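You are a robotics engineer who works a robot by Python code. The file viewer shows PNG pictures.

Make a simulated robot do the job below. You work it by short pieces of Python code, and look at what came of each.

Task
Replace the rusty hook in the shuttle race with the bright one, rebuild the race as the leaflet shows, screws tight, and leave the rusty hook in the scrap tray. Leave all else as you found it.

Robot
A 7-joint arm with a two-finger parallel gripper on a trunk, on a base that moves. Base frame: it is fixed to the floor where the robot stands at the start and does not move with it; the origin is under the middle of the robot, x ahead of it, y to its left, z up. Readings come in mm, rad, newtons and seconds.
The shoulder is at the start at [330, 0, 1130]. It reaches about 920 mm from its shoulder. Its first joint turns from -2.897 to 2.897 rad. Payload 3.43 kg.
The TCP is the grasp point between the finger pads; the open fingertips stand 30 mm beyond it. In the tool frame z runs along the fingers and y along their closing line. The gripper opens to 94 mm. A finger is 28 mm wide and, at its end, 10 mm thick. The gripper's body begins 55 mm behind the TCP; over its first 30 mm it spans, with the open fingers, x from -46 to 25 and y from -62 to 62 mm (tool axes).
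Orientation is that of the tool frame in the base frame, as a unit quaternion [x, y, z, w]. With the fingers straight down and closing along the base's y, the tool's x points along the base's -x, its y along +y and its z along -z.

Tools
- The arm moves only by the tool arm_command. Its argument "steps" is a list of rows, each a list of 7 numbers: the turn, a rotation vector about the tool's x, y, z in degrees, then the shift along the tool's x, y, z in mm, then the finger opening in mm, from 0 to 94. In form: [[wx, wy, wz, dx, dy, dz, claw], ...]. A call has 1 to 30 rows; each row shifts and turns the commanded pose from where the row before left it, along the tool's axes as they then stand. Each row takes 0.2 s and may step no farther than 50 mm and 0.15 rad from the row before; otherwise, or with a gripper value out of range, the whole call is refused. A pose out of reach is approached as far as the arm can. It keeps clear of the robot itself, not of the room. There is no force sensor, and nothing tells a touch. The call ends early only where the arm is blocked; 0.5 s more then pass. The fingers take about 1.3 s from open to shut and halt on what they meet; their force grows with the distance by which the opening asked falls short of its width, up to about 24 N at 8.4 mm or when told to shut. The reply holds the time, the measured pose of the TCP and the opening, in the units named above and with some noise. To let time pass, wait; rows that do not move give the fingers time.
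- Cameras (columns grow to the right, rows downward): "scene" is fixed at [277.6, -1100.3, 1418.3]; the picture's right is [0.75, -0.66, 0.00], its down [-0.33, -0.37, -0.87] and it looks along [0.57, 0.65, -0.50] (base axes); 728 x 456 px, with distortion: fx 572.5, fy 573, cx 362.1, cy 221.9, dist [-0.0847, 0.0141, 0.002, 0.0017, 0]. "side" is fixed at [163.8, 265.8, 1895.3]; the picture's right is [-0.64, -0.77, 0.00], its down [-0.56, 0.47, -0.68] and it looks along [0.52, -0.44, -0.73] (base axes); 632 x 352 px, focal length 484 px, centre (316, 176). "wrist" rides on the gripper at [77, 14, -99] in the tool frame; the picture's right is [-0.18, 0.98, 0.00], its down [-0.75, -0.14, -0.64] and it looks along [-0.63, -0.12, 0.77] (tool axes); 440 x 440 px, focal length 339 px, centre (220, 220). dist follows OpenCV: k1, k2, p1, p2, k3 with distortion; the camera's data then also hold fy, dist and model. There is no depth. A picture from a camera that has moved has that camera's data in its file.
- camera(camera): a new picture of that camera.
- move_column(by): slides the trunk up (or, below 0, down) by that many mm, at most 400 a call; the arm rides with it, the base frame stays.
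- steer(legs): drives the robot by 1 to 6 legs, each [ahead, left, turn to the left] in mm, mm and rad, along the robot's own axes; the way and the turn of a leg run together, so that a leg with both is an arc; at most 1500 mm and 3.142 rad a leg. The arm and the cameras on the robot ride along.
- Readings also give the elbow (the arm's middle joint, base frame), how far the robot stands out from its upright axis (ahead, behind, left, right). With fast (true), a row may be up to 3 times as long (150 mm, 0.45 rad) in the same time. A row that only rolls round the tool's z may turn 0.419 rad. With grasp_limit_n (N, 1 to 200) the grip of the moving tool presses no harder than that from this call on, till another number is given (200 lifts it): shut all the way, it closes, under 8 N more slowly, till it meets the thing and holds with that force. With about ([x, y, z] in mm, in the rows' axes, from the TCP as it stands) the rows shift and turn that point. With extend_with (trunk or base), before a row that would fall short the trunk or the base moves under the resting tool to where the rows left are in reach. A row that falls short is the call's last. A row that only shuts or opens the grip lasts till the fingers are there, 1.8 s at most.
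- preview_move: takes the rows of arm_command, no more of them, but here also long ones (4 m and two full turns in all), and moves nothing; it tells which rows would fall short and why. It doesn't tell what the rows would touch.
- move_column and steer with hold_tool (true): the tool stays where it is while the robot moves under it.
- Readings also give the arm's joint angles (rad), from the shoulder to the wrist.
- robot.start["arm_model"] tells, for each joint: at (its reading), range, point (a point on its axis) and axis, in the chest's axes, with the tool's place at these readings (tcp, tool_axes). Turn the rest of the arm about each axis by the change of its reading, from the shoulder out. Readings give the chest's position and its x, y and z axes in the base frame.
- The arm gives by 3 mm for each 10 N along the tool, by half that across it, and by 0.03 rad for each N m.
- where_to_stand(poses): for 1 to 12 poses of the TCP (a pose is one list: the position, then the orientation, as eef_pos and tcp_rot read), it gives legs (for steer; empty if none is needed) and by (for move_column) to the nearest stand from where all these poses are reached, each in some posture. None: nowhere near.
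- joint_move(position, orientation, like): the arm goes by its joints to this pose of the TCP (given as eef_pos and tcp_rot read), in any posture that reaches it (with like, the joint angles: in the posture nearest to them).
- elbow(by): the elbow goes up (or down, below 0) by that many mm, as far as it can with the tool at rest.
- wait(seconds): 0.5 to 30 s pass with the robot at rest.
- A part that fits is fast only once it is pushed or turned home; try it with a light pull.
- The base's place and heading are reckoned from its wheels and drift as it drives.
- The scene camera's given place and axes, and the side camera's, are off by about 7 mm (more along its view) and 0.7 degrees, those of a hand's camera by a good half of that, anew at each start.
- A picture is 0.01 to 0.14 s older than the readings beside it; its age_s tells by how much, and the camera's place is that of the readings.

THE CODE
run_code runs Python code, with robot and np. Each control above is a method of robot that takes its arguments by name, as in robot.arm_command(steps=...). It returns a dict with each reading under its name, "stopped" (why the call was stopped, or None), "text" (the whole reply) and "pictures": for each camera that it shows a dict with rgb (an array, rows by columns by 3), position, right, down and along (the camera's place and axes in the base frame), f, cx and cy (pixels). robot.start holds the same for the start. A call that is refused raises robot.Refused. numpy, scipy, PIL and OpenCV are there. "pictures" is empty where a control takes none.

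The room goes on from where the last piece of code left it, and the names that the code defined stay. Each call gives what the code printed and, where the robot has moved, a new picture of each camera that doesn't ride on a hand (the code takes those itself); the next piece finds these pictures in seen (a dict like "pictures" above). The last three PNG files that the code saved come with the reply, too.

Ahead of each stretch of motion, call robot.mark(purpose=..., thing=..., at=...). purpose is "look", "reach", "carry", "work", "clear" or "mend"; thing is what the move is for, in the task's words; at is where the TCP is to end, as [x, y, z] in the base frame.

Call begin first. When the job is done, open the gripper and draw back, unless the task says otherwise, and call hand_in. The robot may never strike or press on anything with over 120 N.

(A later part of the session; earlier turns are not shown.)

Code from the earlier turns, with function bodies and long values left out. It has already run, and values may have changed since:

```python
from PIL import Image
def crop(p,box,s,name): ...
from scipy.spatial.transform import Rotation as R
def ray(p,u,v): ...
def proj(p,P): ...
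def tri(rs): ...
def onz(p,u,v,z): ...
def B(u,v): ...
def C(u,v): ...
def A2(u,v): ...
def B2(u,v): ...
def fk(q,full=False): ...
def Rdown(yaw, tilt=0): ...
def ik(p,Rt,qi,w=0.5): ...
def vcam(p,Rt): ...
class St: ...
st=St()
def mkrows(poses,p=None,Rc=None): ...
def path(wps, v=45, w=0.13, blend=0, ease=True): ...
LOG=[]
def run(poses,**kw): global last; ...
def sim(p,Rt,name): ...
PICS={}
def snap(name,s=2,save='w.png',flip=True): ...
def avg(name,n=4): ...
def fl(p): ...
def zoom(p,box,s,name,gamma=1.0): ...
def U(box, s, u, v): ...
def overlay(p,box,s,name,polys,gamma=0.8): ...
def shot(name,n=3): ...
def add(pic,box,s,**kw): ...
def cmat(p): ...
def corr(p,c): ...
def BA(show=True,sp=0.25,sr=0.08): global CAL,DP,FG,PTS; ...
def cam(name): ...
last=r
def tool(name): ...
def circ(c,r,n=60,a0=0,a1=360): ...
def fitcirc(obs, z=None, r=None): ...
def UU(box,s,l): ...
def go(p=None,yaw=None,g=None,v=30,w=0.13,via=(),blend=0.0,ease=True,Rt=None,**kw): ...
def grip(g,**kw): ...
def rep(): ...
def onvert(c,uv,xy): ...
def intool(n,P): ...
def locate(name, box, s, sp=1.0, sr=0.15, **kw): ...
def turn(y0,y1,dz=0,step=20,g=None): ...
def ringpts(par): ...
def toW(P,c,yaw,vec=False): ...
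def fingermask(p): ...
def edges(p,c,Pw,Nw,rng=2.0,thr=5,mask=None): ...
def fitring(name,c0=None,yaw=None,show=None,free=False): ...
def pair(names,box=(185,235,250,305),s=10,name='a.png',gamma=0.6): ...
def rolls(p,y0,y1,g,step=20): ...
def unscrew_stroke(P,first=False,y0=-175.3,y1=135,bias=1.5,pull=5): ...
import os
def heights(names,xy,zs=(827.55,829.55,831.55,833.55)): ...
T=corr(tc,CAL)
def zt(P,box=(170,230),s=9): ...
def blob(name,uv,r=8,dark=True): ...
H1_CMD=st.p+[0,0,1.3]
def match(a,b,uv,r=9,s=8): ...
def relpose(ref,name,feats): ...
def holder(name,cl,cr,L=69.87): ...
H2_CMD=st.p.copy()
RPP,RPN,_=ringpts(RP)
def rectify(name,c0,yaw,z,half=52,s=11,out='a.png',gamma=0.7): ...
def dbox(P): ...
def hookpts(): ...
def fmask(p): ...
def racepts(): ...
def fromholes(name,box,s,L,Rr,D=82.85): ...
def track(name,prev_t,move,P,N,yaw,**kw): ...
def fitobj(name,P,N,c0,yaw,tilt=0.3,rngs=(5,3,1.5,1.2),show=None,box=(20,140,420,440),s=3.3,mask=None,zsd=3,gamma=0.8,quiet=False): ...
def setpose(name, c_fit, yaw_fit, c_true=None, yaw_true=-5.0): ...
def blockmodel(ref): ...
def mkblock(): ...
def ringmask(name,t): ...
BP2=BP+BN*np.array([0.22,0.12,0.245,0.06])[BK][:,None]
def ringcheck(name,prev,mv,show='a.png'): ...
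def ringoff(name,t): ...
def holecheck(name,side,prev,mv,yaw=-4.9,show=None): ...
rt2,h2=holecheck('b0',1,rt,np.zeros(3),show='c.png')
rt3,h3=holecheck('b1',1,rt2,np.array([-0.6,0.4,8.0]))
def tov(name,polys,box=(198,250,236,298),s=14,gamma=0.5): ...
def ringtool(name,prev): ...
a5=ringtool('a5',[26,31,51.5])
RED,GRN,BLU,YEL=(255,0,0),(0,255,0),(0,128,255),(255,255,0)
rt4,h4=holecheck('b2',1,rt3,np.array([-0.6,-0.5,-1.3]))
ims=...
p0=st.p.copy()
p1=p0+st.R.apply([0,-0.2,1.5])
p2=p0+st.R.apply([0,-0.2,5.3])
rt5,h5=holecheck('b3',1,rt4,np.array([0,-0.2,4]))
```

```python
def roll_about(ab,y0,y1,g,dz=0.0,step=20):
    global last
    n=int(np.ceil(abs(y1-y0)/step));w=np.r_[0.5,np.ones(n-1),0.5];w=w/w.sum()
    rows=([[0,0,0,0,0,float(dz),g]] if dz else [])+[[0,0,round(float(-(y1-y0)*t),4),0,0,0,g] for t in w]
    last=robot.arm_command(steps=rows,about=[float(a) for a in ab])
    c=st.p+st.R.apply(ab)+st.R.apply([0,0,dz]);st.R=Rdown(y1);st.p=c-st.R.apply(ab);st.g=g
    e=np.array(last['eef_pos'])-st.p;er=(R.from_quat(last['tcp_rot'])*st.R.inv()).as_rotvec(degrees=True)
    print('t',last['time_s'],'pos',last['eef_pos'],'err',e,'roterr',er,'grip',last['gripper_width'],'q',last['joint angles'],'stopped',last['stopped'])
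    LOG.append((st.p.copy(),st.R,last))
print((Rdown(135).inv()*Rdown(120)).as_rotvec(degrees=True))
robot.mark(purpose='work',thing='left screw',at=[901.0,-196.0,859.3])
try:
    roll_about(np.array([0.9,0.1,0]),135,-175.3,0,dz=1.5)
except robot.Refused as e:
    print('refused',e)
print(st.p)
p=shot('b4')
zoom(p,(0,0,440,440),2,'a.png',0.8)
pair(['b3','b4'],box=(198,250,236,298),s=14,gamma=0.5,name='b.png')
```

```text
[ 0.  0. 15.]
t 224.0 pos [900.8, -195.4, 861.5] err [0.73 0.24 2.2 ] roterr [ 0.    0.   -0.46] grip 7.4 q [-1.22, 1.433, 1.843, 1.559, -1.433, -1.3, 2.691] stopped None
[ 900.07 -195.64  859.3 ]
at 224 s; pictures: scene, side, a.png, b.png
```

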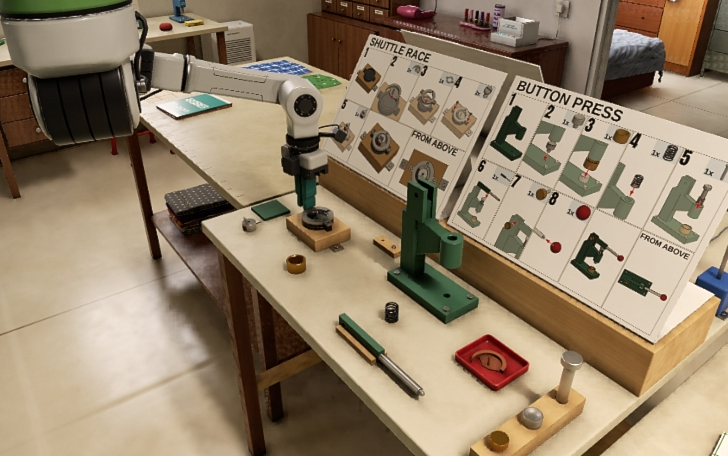

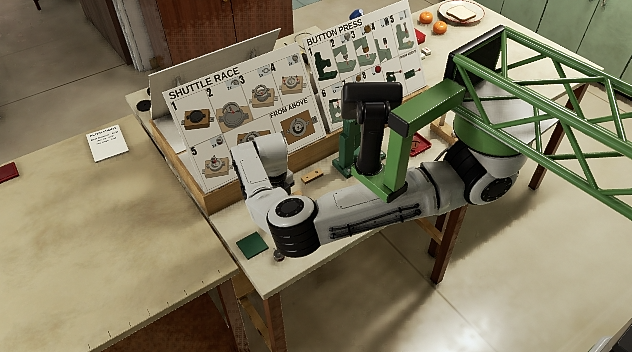

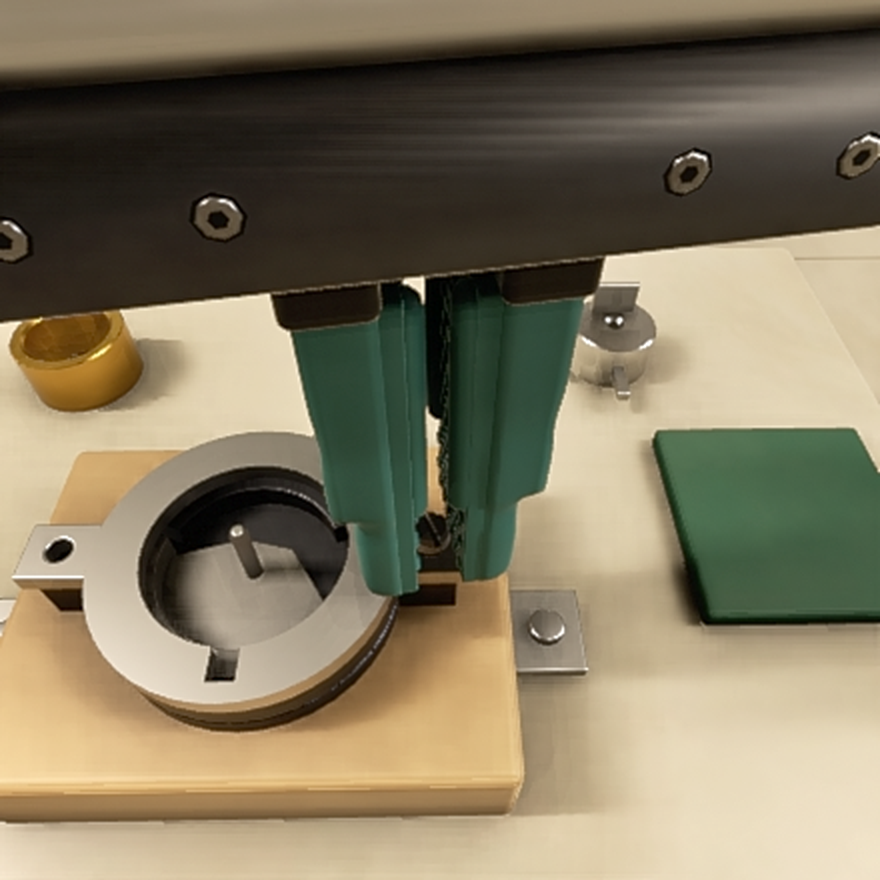

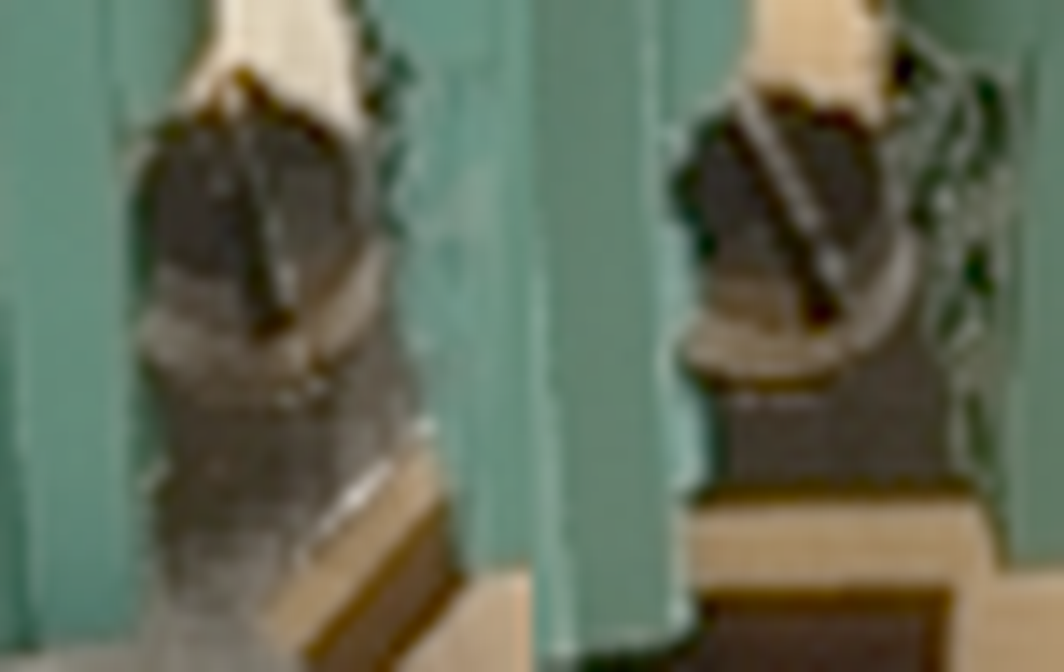

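```python
def ringnow(name,side,c0=None,yaw=-4.9,show=None):
    p=PICS[name];tp,tR=tool(name)
    if c0 is None:
        c0=tp+tR.apply([0,0,p['cp'][2]+1.8-827.55])-R.from_euler('z',yaw,degrees=True).apply([0,41.4*side,0])
    a=fitobj(name,RPP,RPN,c0,yaw,tilt=0.05,mask=fmask(p)|fingermask(p),rngs=(5,3,2,1.5,1.2),show=show,box=(0,150,440,420),s=3)
    h=intool(name,a[0]+R.from_euler('z',a[1],degrees=True).apply([0,41.4*side,0]));print('hole in tool',h);return a,h
a,h=ringnow('b4',1,show='a.png')
zoom(PICS['b4'],(5,255,60,310),14,'b.png',0.7)
```

```text
b4 n 168 med 0.21 world [ 899.49 -236.06  828.88] yaw -4.86 | tool [-5.54 40.85 34.59] ang 9.11 tilt [-0.   -0.05]
hole in tool [ 1.02 -0.03 34.56]
at 224 s; pictures: a.png, b.png
```

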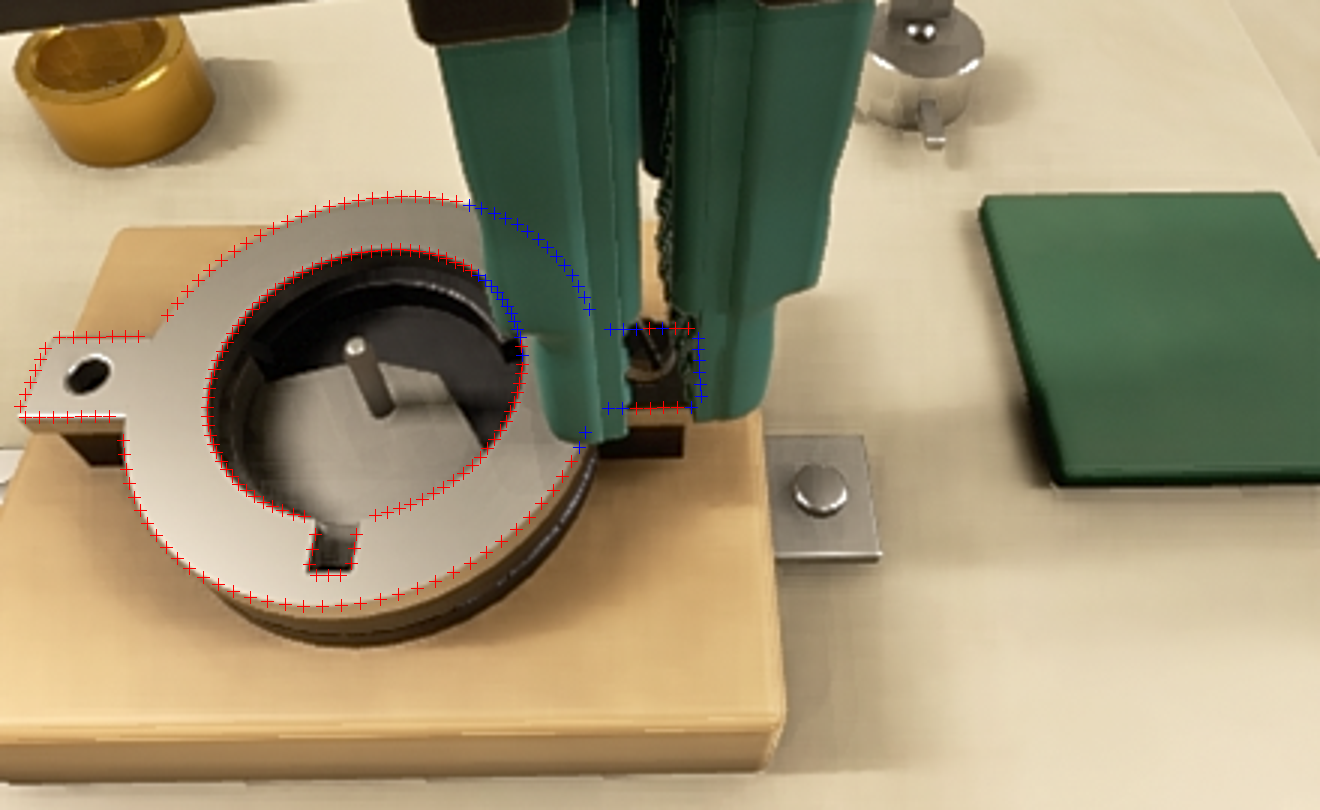

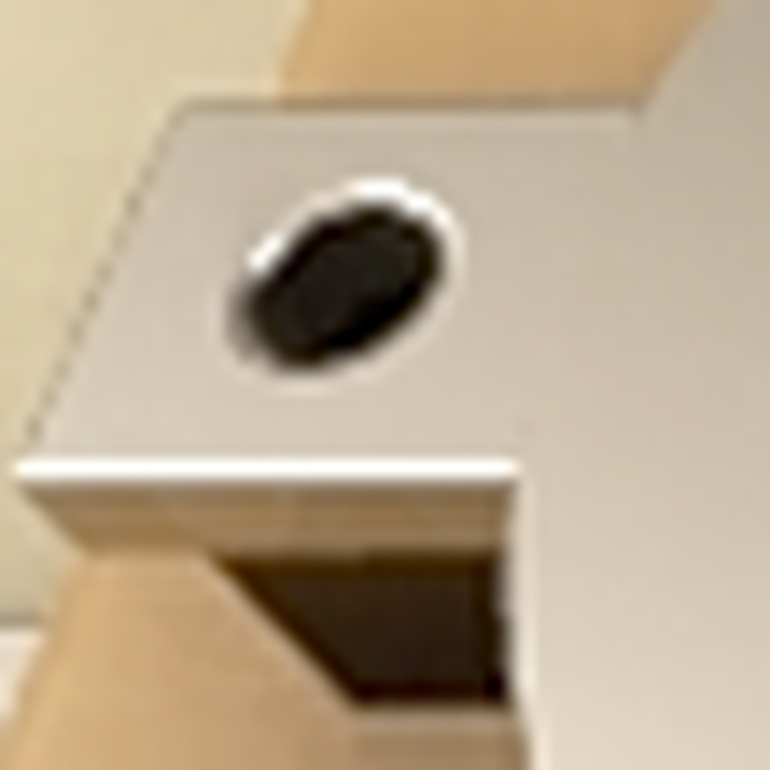

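```python
p2=st.p+[0,0,3.8]
robot.mark(purpose='work',thing='left screw',at=[float(x) for x in p2])
run([(p2,st.R,0)])
shot('b5');a,h=ringnow('b5',1,c0=a[0])
pair(['b4','b5'],box=(198,250,236,298),s=14,gamma=0.5,name='b.png')
```

```text
t 224.5 pos [900.9, -195.4, 861.5] err [ 0.83  0.24 -1.6 ] roterr [-0.    0.11 -0.34] grip 7.4 q [-1.22, 1.433, 1.841, 1.559, -1.433, -1.302, 2.688] stopped None
b5 n 168 med 0.21 world [ 899.58 -236.07  828.9 ] yaw -4.72 | tool [-5.52 40.84 34.59] ang 9.12 tilt [ 0.09 -0.05]
hole in tool [ 1.04 -0.03 34.56]
at 225 s; pictures: scene, side, b.png
```

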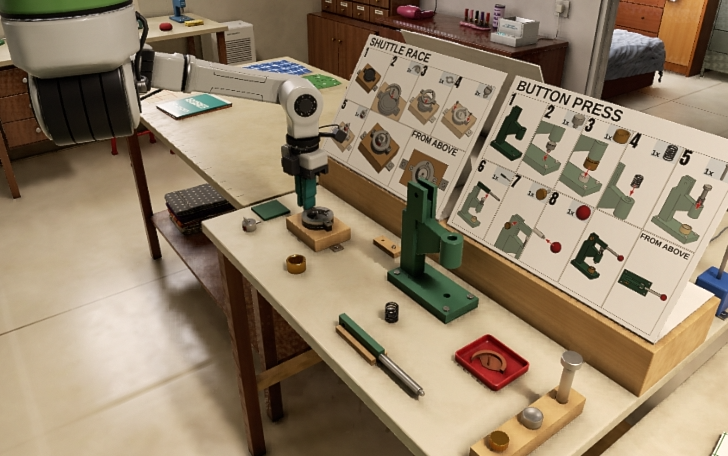

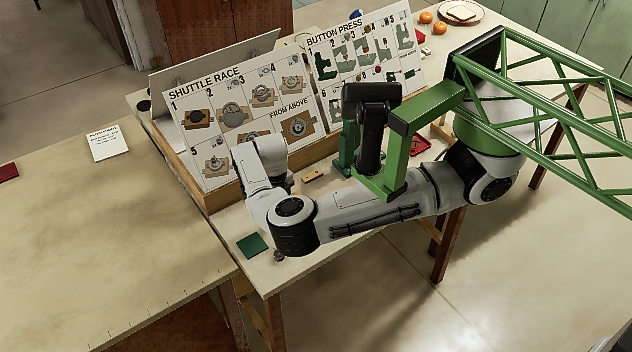

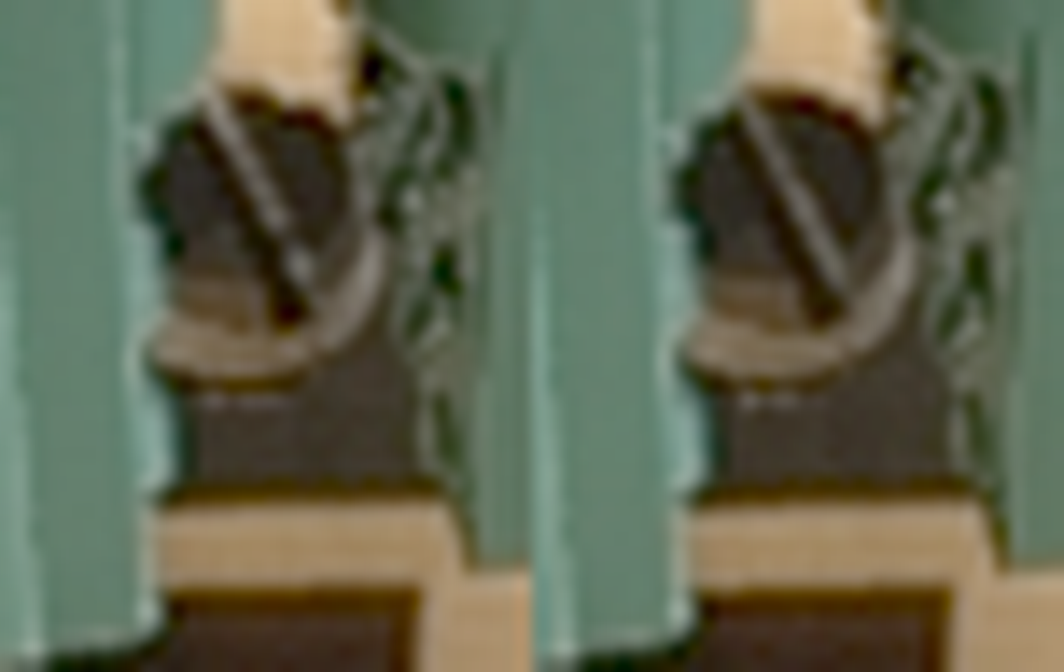

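```python
print(H1_CMD,H2_CMD)
for k in ['h5','h6','h7','h8']: print(k,PICS[k]['cp'])
tgt=np.array(H2_CMD,float)
p0=st.p.copy()
wps=[(p0+[0,0,16],Rdown(-175.3),18),(np.array([912,-240,892.]),Rdown(-115),20),(np.array([940,-325,888.]),Rdown(-40),20),(tgt+[-6,8,38],Rdown(-5.3),20),(tgt+[0,0,15],Rdown(-5.3),20)]
P_=path(wps)
print(len(P_))
print(robot.preview_move(steps=mkrows(P_))['text'][:600])
```

```text
[ 972.99 -360.93  823.2 ] [ 969.56 -396.11  822.6 ]
h5 [ 969.69 -396.93  832.2 ]
h6 [ 969.73 -395.38  829.6 ]
h7 [ 969.56 -396.11  822.6 ]
h8 [ 969.56 -396.11  822.6 ]
25
every row is in reach
at 225 s; pictures: scene, side
```

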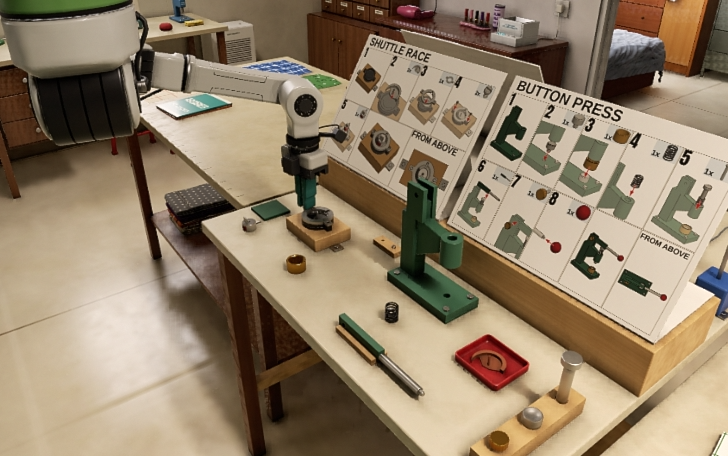

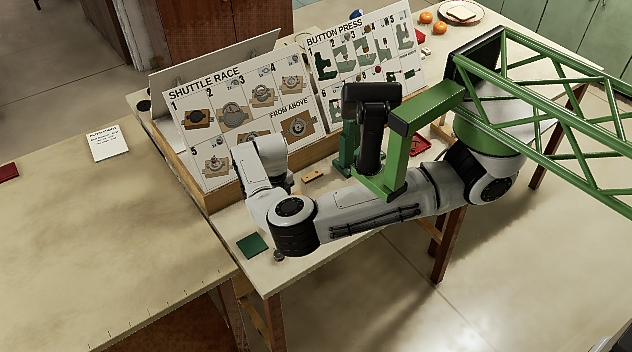

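```python
robot.mark(purpose='clear',thing='left screw',at=[float(x) for x in p0+[0,0,16]])
grip(16)
robot.mark(purpose='reach',thing='right screw',at=[float(x) for x in tgt])
run(path(wps,blend=1))
p=shot('c1')
zoom(p,(0,0,440,440),2,'a.png',0.8)
zoom(p,(120,220,300,340),7,'b.png',0.6)
pair(['a1','c1'],box=(185,250,250,320),s=10,name='c.png')
```

```text
t 225.4 pos [900.6, -194.2, 866.2] err [0.53 1.44 3.1 ] roterr [ 0.23 -0.11 -0.23] grip 15.9 q [-1.223, 1.438, 1.838, 1.567, -1.429, -1.304, 2.683] stopped None
t 230.8 pos [970.3, -396.2, 838.3] err [ 0.74 -0.09  0.7 ] roterr [ 0.13  0.22 -0.2 ] grip 19.1 q [-0.77, 1.187, 1.58, 1.415, -1.194, -1.506, -0.564] stopped None
at 231 s; pictures: scene, side, a.png, b.png, c.png
```

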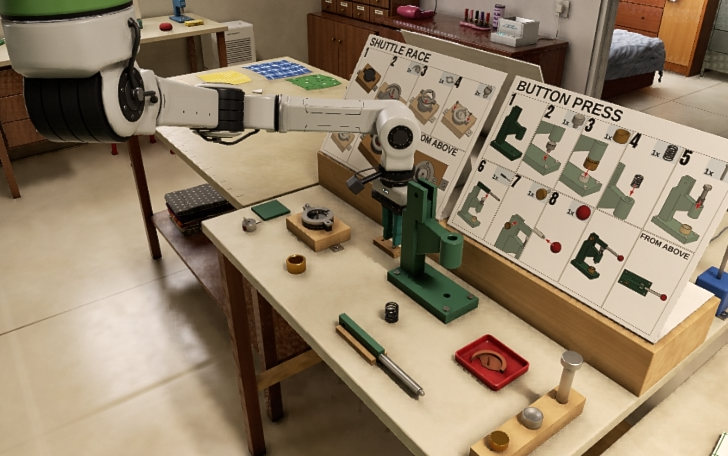

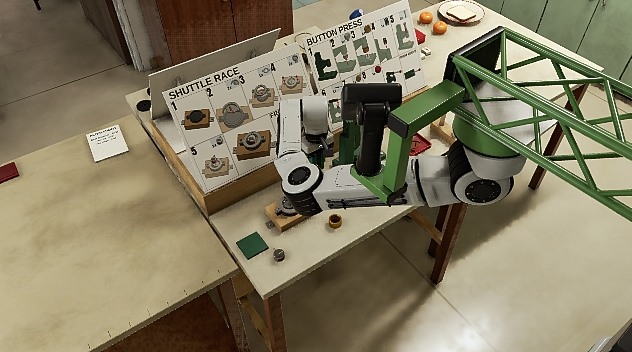

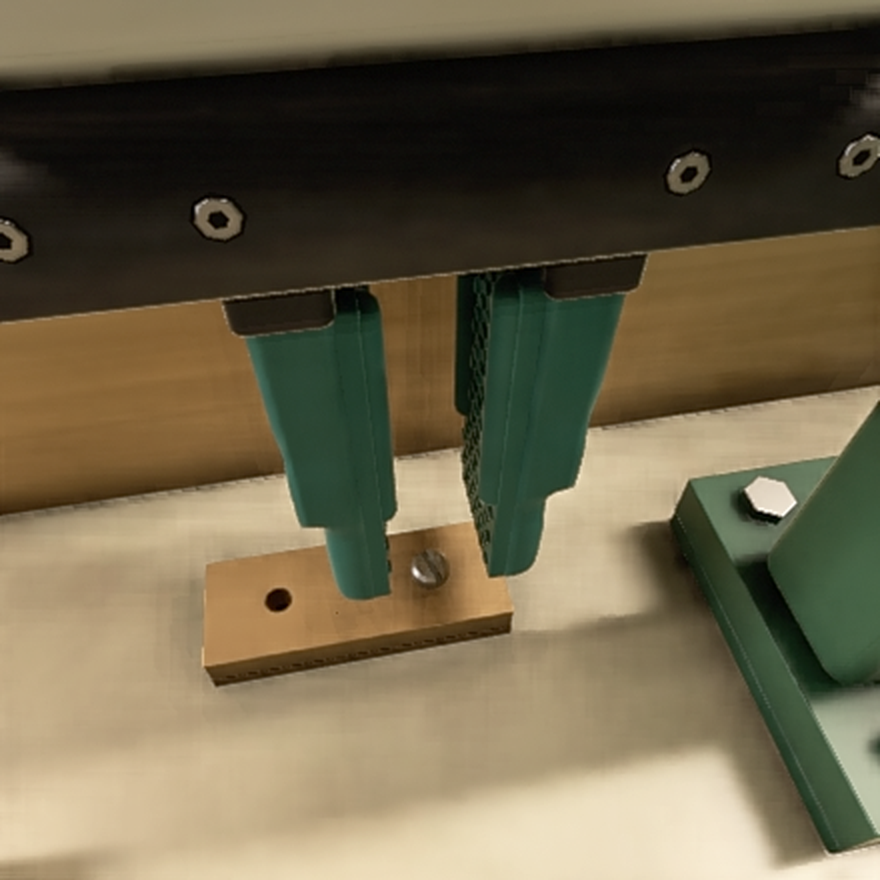

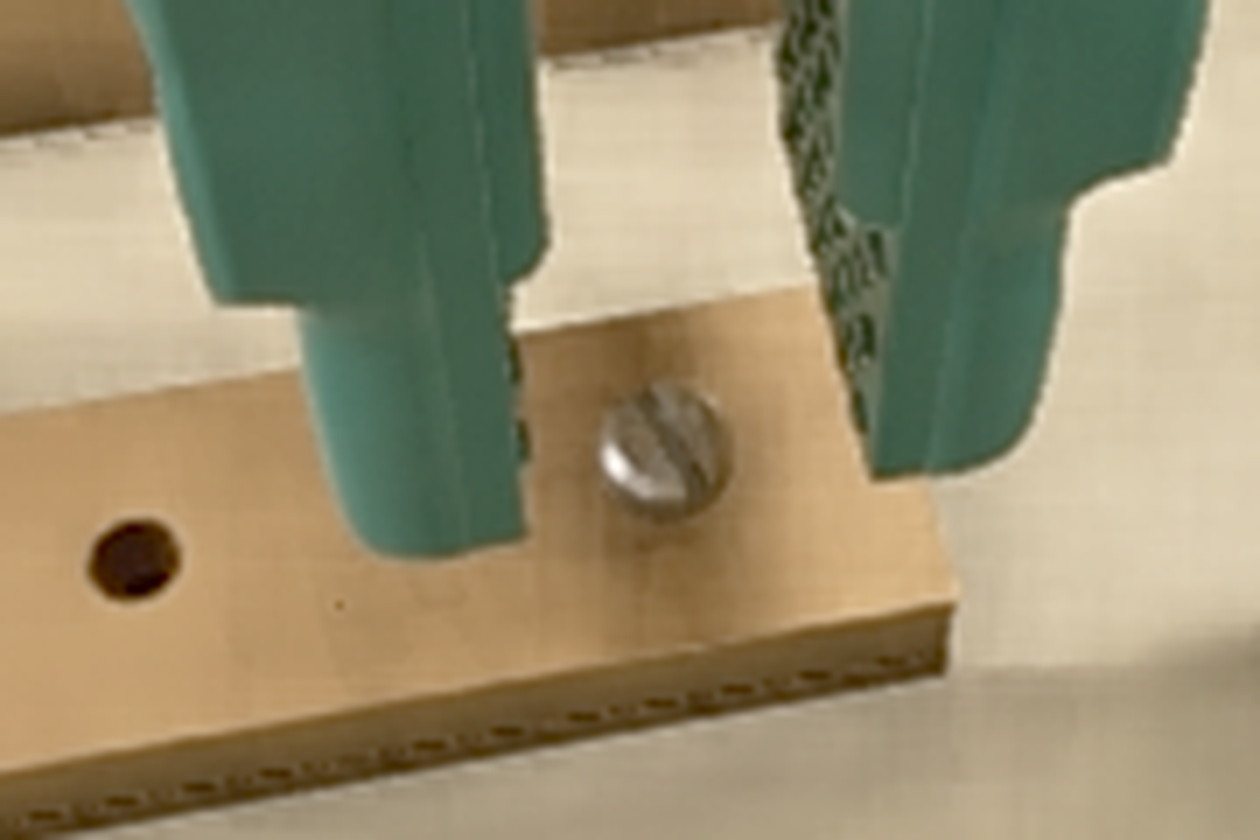

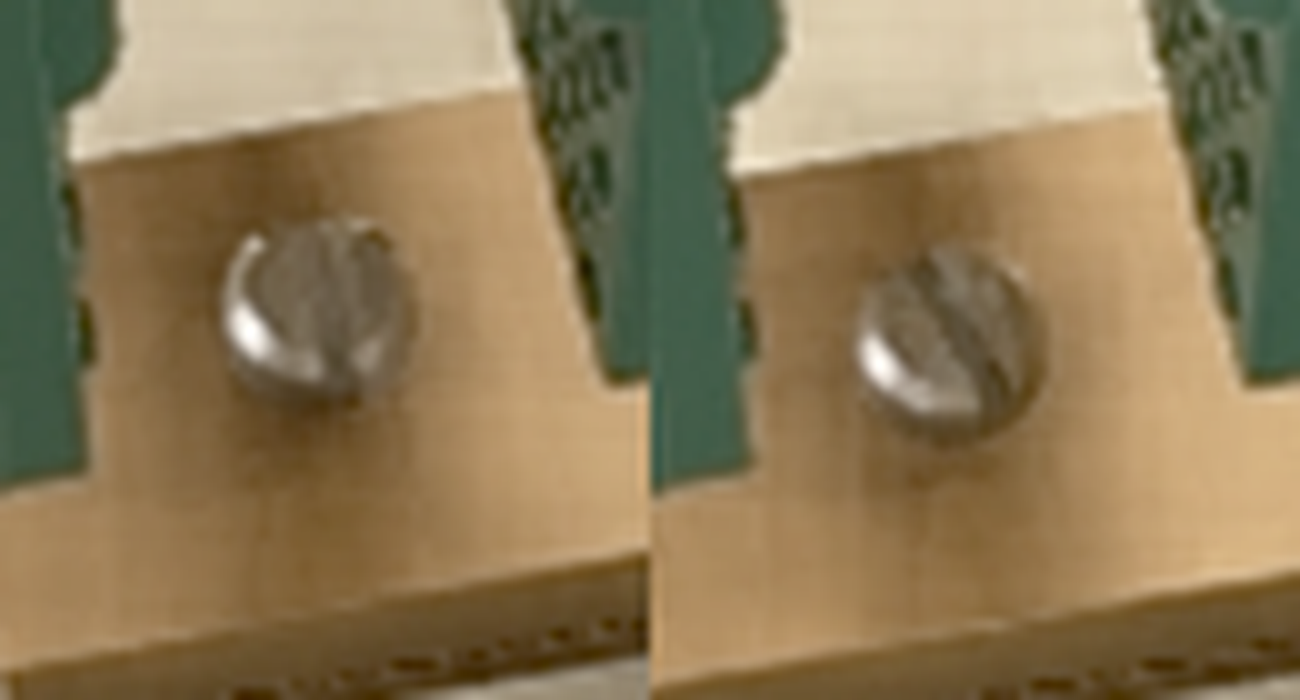

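```python
zoom(p,(92,322,122,347),20,'a.png',0.8)
zoom(p,(242,295,272,320),20,'b.png',0.8)
holder('c1',(101.7,333),(256.6,306.1))
for z in (46,47,48,49):
    print(z,'H1 seen',onz(T,120+134/7,220+560/7,z),'head front',onz(T,185+(953-650)/10,250+44.6,z),'L',onz(T,185+(857-650)/10,250+35,z),'R',onz(T,185+(1050-650)/10,250+34.5,z))
```

```text
Traceback (most recent call last):
  File "code117", line 3, in <module>
    holder('c1',(101.7,333),(256.6,306.1))
    ~~~~~~^^^^^^^^^^^^^^^^^^^^^^^^^^^^^^^^
  File "code56", line 5, in holder
    z=brentq(lambda z:np.linalg.norm(onz(T,*cl,z)-onz(T,*cr,z))-L,10,120);a,b=onz(T,*cl,z),onz(T,*cr,z);e=(b-a)/L;n=np.array([e[1],-e[0],0]);n*=-np.sign(n[0])
ValueError: f(a) and f(b) must have different signs
at 231 s; pictures: a.png, b.png
```

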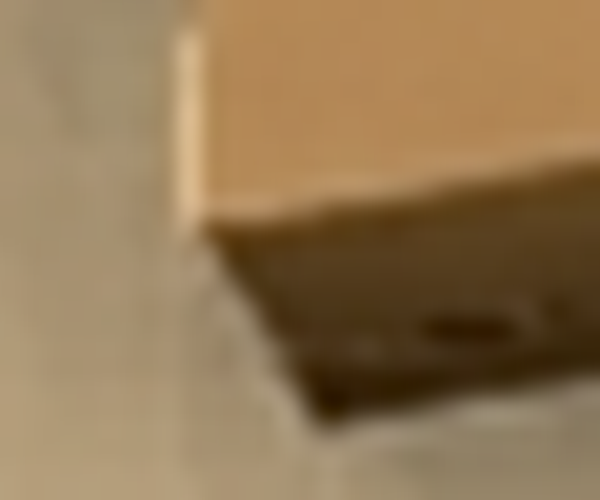

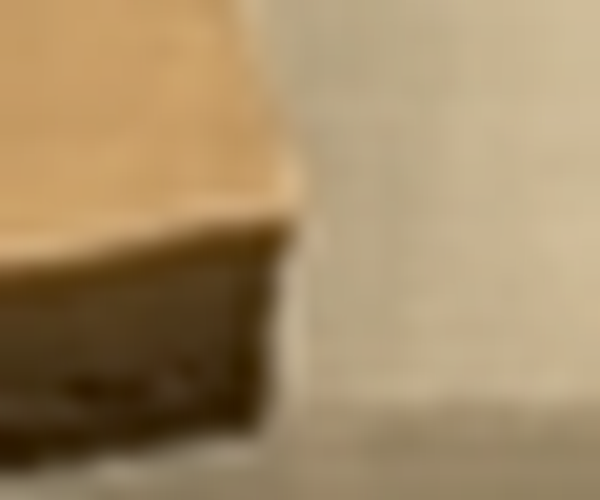

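```python
def F(u,v): return (440-u,440-v)
holder('c1',F(101.7,333.1),F(256.6,305.9))
for z in (46,47,48,49):
    print(z,'H1 seen',onz(T,*F(120+134/7,220+560/7),z),'head front',onz(T,*F(185+(953-650)/10,250+44.6),z),'L',onz(T,*F(185+(857-650)/10,250+35),z),'R',onz(T,*F(185+(1050-650)/10,250+34.5),z))
```

```text
z 48.459201440303005 H1 [ 0.9  35.95 48.46] H2 [ 0.61 -0.22 48.46]
46 H1 seen [ 2.46 35.76 46.  ] head front [ 5.9   0.84 46.  ] L [ 0.15  4.49 46.  ] R [ 1.49 -4.58 46.  ]
47 H1 seen [ 1.91 35.93 47.  ] head front [ 5.38  0.77 47.  ] L [-0.41  4.43 47.  ] R [ 0.95 -4.7  47.  ]
48 H1 seen [ 1.37 36.09 48.  ] head front [ 4.86  0.69 48.  ] L [-0.97  4.38 48.  ] R [ 0.4  -4.81 48.  ]
49 H1 seen [ 0.83 36.26 49.  ] head front [ 4.35  0.61 49.  ] L [-1.52  4.33 49.  ] R [-0.15 -4.93 49.  ]
at 231 s; pictures: none, as the robot has not moved
```

```python
p0=st.p.copy();g0=p0+st.R.apply([0.4,-0.2,16.3])
robot.mark(purpose='reach',thing='right screw',at=[float(x) for x in g0])
run([(p0+st.R.apply([0.4,-0.2,7]),st.R,17),(p0+st.R.apply([0.4,-0.2,13.5]),st.R,15),(g0,st.R,15)])
shot('c2')
pair(['a2','c2'],box=(198,245,240,298),s=14,gamma=0.5,name='a.png')
zoom(PICS['c2'],(70,270,290,345),6,'b.png',0.7)
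```

```text
t 232.0 pos [969.1, -396.5, 823.4] err [-0.05 -0.22  2.1 ] roterr [ 0.01  0.11 -0.2 ] grip 14.9 q [-0.766, 1.176, 1.607, 1.393, -1.189, -1.471, -0.557] stopped None
at 232 s; pictures: scene, side, a.png, b.png
```

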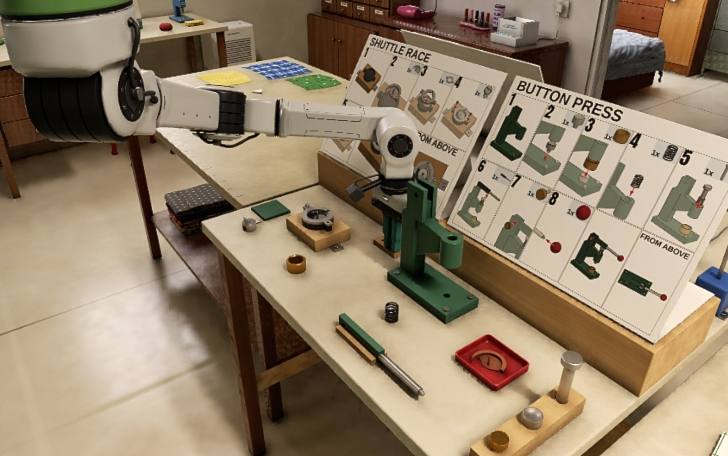

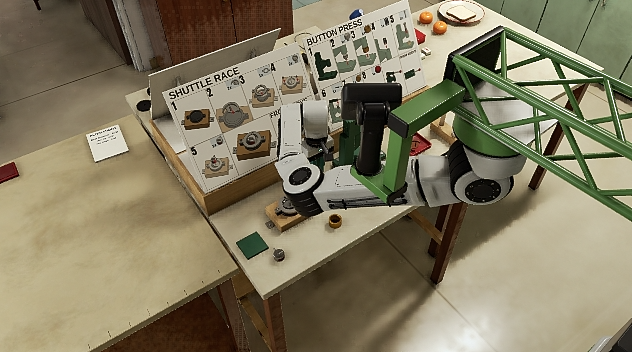

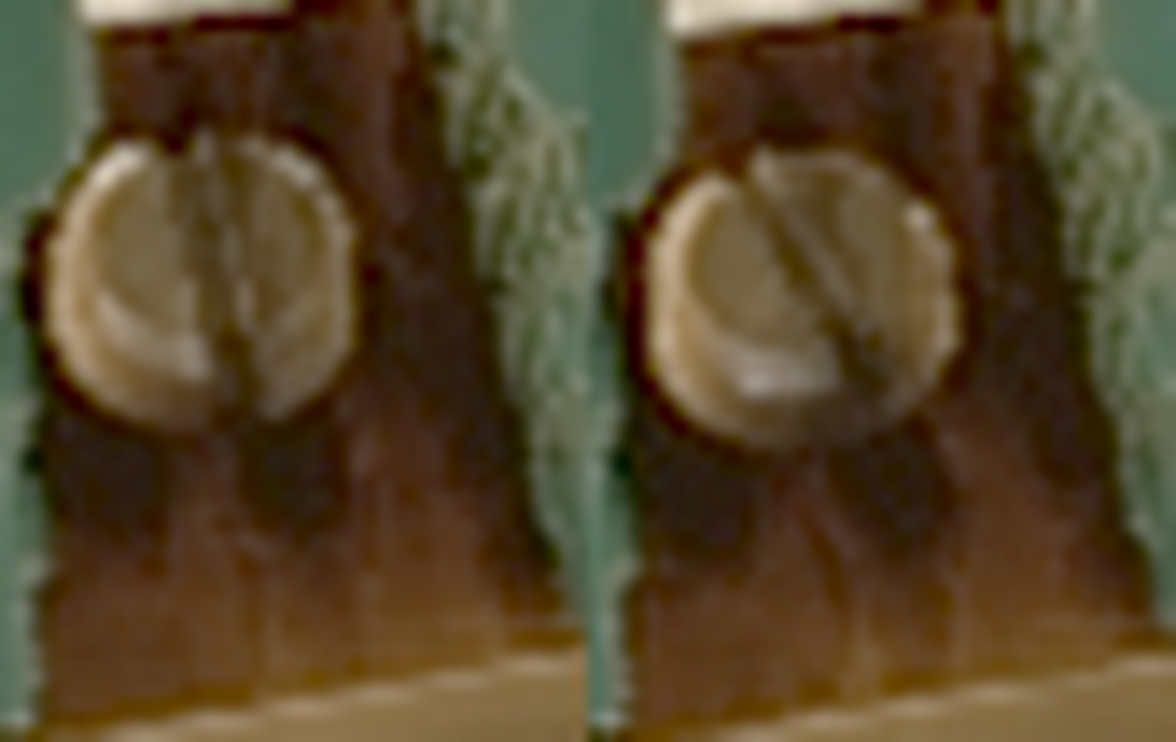

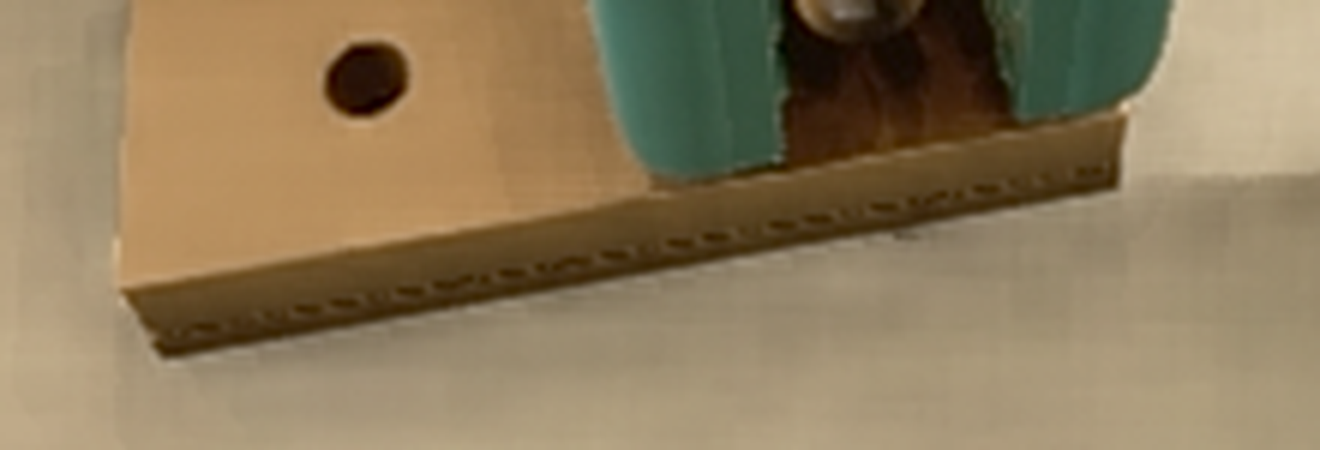

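```python
holder('c2',F(70+120/6,270+290/6),F(70+1130/6,270+113/6))
g1=st.p+st.R.apply([0,0.3,0])
run([(g1,st.R,15)][:0]+[(g1,st.R,0)]+[(g1,st.R,0)])
shot('c3')
print(last['gripper_width'])
pair(['a3','c3'],box=(198,245,240,298),s=14,gamma=0.5,name='a.png')
```

```text
z 32.74797555781804 H1 [ 0.87 36.54 32.75] H2 [ 0.36  0.37 32.75]
t 233.2 pos [969.3, -396.4, 823.1] err [ 0.13 -0.42  1.8 ] roterr [ 0.01  0.11 -0.2 ] grip 7.8 q [-0.766, 1.176, 1.607, 1.393, -1.189, -1.471, -0.557] stopped None
7.8
at 233 s; pictures: scene, side, a.png
```

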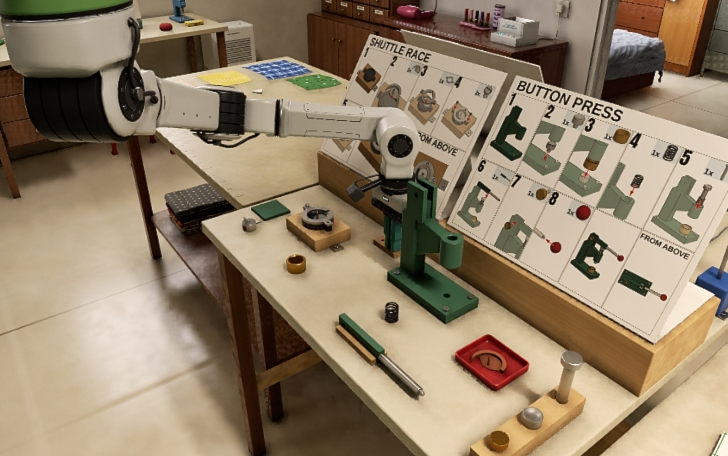

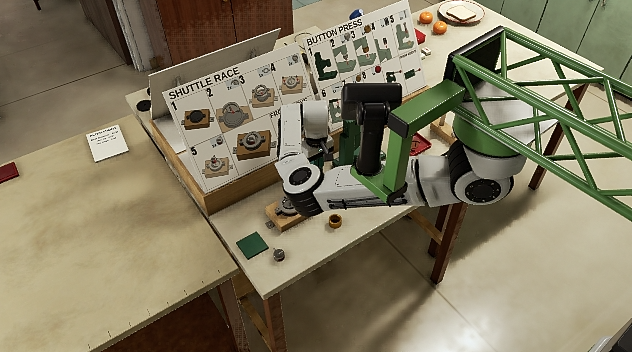

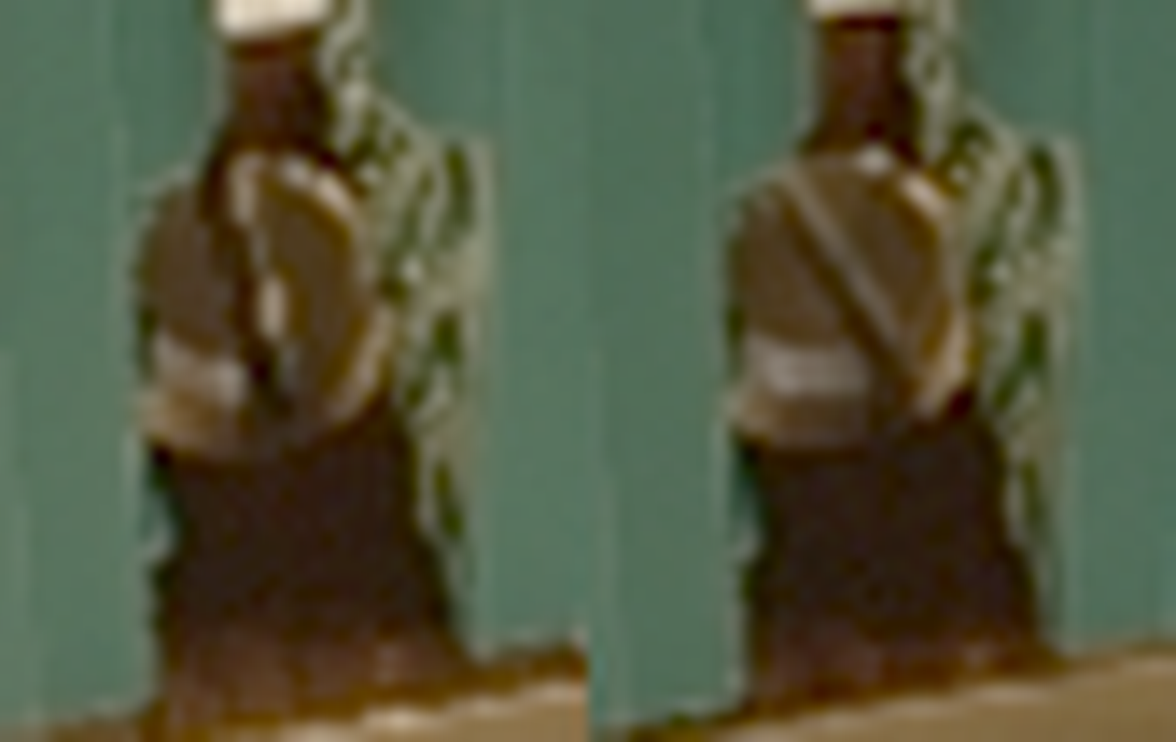

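```python
p0=st.p.copy();tR_=np.array([893.4,-277.8,868.5])
robot.mark(purpose='carry',thing='right screw',at=[893.4,-277.8,860.5])
P1=[(p0+[0,0,4],st.R,0),(p0+[0,0,12],st.R,0)]
sv=(st.p.copy(),st.R);st.p=P1[-1][0].copy()
P2=path([(p0+[0,0,32],Rdown(-5.3),0),(np.array([945,-345,886.]),Rdown(20),0),(np.array([910,-292,892.]),Rdown(85),0),(tR_+[0,0,14],Rdown(130),0),(tR_,Rdown(130),0)],blend=0.7)
st.p=sv[0]
print(len(P1+P2), robot.preview_move(steps=mkrows(P1+P2))['text'][:200])
run(P1+P2)
p=shot('c4');a,h=ringnow('c4',-1,show='b.png')
ims=[tov(n,[(circ(hh+[0.08,-0.07,0],2.8),RED),(circ([0.9,-0.1,39.3],2.25),GRN)]) for n,hh in (('b0',h2),('b2',h4),('c4',h))]
Image.fromarray(np.hstack(ims)).save('a.png')
```

```text
22 every row is in reach
t 238.0 pos [894.1, -278.6, 871.8] err [ 0.7 -0.8  3.3] roterr [ 0.1  -0.05 -0.31] grip 7.8 q [-1.169, 0.976, 1.388, 1.73, -0.991, -1.81, -2.697] stopped None
c4 n 92 med 0.1 world [ 900.62 -235.54  828.01] yaw -5.01 | tool [-30.52 -30.61  42.97] ang -45.42 tilt [0.01 0.13]
hole in tool [-1.02 -1.55 42.9 ]
at 238 s; pictures: scene, side, b.png, a.png
```

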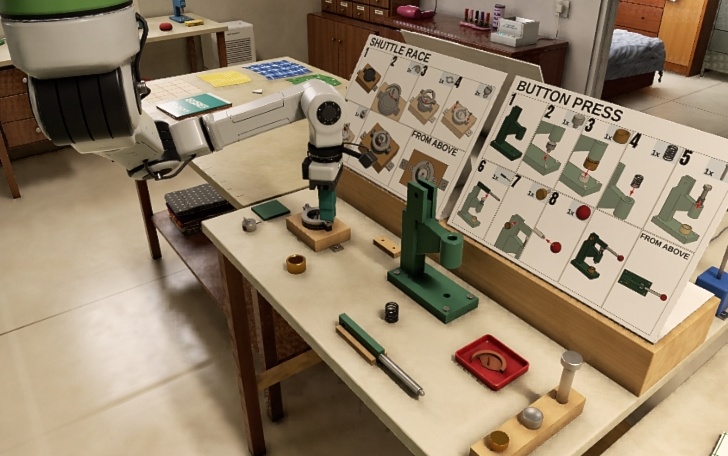

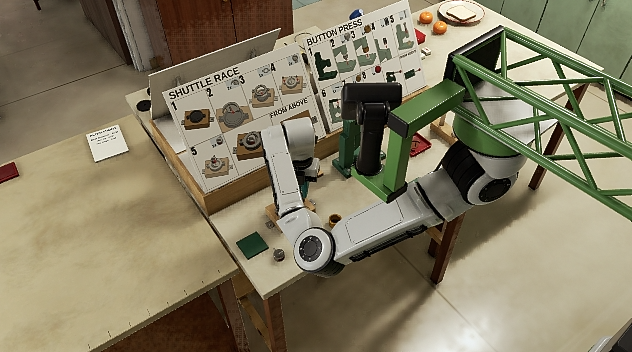

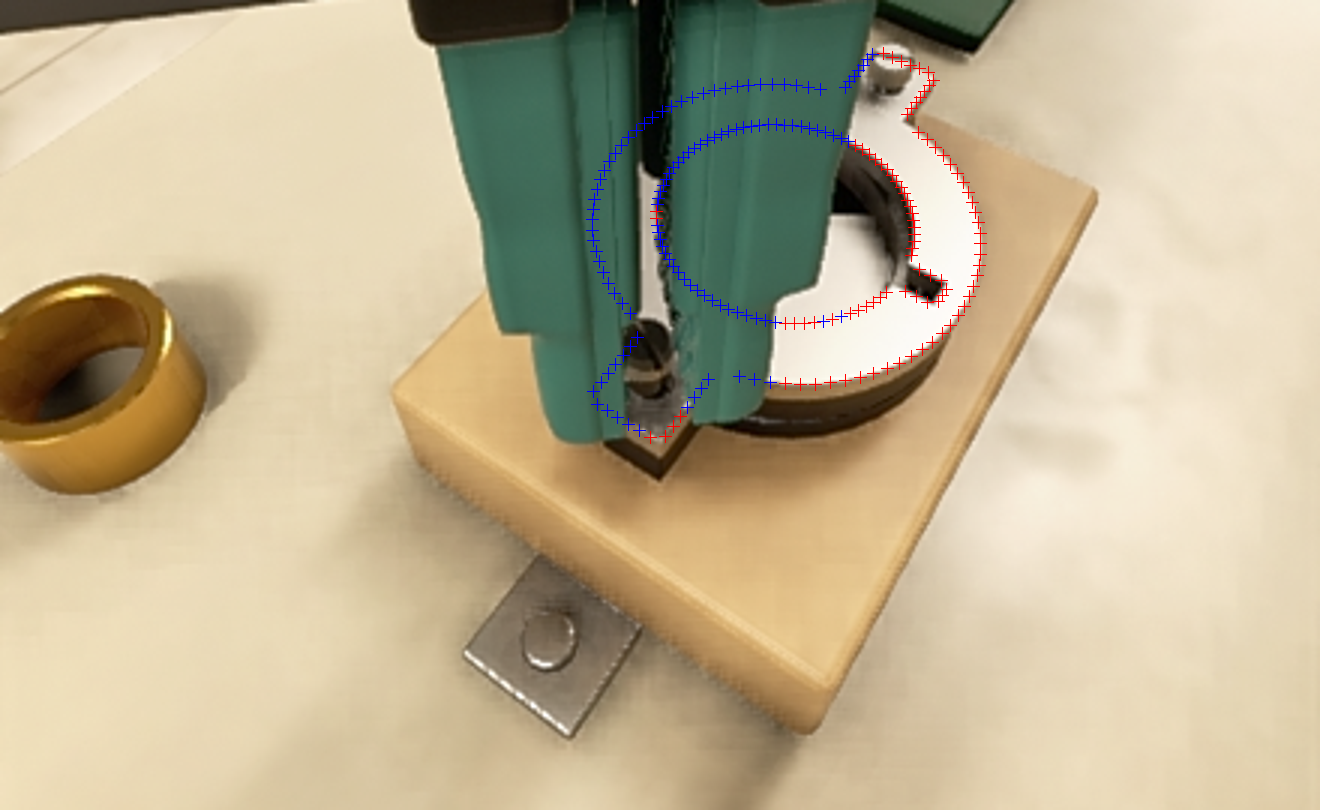

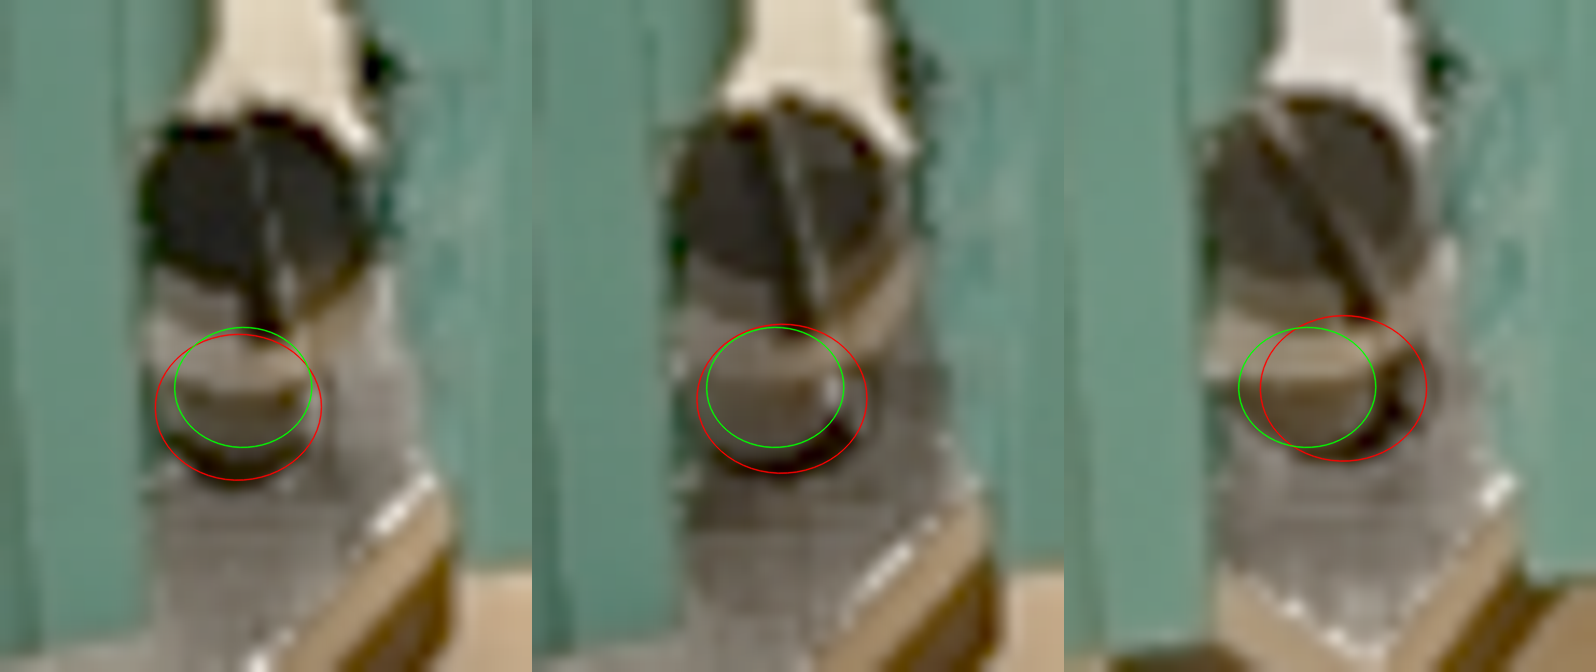

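```python
for k in ['sR1','sR2','sR3','sR4']: print(k,PICS[k]['cp'],(PICS[k]['cR']*Rdown(0).inv()).as_rotvec(degrees=True).round(1),PICS[k]['g'])
print(BP2.shape, BP2.min(0),BP2.max(0))
```

```text
sR1 [ 893.3 -278.9  871. ] [ -0.  -0. 175.] 18.3
sR2 [ 893.94 -277.9   857.4 ] [ -0.  -0. 175.] 15.2
sR3 [ 893.94 -277.9   857.4 ] [  0.   0. 130.] 8.6
sR4 [ 893.94 -277.9   857.85] [  0.   0. 130.] 7.9
(85, 3) [-45.12 -60.24 -15.4 ] [ 45.22  55.   -14.4 ]
at 238 s; pictures: none, as the robot has not moved
```

```python
def rect_edges():
    P=[];N=[]
    for y in np.linspace(-50,50,30): P.append([45.2,y,0]);N.append([1,0,0])
    for x in np.linspace(-40,40,24): P.append([x,-55,0]);N.append([0,-1,0])
    for x in np.linspace(-40,40,24): P.append([x,55,0]);N.append([0,1,0])
    for y in np.linspace(-50,50,30): P.append([-45.2,y,0]);N.append([-1,0,0])
    return np.array(P,float),np.array(N,float)
EP,EN=rect_edges()
for k,nm in (('sR3','a.png'),('sR5',None),('c4','b.png')):
    ar,hr=ringnow(k,-1)
    pk=PICS[k]
    b=fitobj(k,EP,EN,ar[0]+[0,0,-19.55],-5,tilt=0.05,mask=fmask(pk)|fingermask(pk),rngs=(4,2,1.5,1.2),show=nm,box=(60,150,440,420),s=3.3)
    Rb=R.from_euler('z',b[1],degrees=True)
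    hw=ar[0]+R.from_euler('z',ar[1],degrees=True).apply([0,-41.4,0])
    print(k,'ring rel block',Rb.inv().apply(ar[0]-b[0]),ar[1]-b[1],'right hole rel block',Rb.inv().apply(hw-b[0]))
```

```text
sR3 n 92 med 0.1 world [ 898.07 -236.41  827.58] yaw -5.01 | tool [-29.24 -28.97  31.68] ang -44.85 tilt [0.13 0.36]
hole in tool [-0.04  0.38 31.44]
sR3 n 46 med 0.08 world [ 898.4  -237.76  807.  ] yaw -4.65 | tool [-27.95 -28.22  52.26] ang -45.22 tilt [0.11 0.35]
sR3 ring rel block [-0.44  1.32 20.58] -0.3670571012862851 right hole rel block [ -0.7  -40.07  20.58]
sR5 n 48 med 0.21 world [ 897.61 -237.73  825.32] yaw -5.0 | tool [-28.22 -27.53  34.21] ang -45.15 tilt [0.16 0.21]
hole in tool [ 1.13  1.67 34.02]
sR5 n 50 med 0.09 world [ 897.24 -238.16  805.01] yaw -4.75 | tool [-28.06 -26.89  54.52] ang -45.39 tilt [0.17 0.23]
sR5 ring rel block [ 0.33  0.47 20.31] -0.24417236643389462 right hole rel block [  0.16 -40.93  20.31]
c4 n 92 med 0.1 world [ 900.62 -235.54  828.01] yaw -5.01 | tool [-30.52 -30.61  42.97] ang -45.42 tilt [0.01 0.13]
hole in tool [-1.02 -1.55 42.9 ]
c4 n 42 med 0.1 world [ 900.56 -237.2   808.02] yaw -4.97 | tool [-29.27 -29.45  62.95] ang -45.47 tilt [0.01 0.14]
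c4 ring rel block [-0.08  1.66 19.99] -0.045649935808822484 right hole rel block [ -0.12 -39.74  19.99]
at 238 s; pictures: a.png, b.png
```

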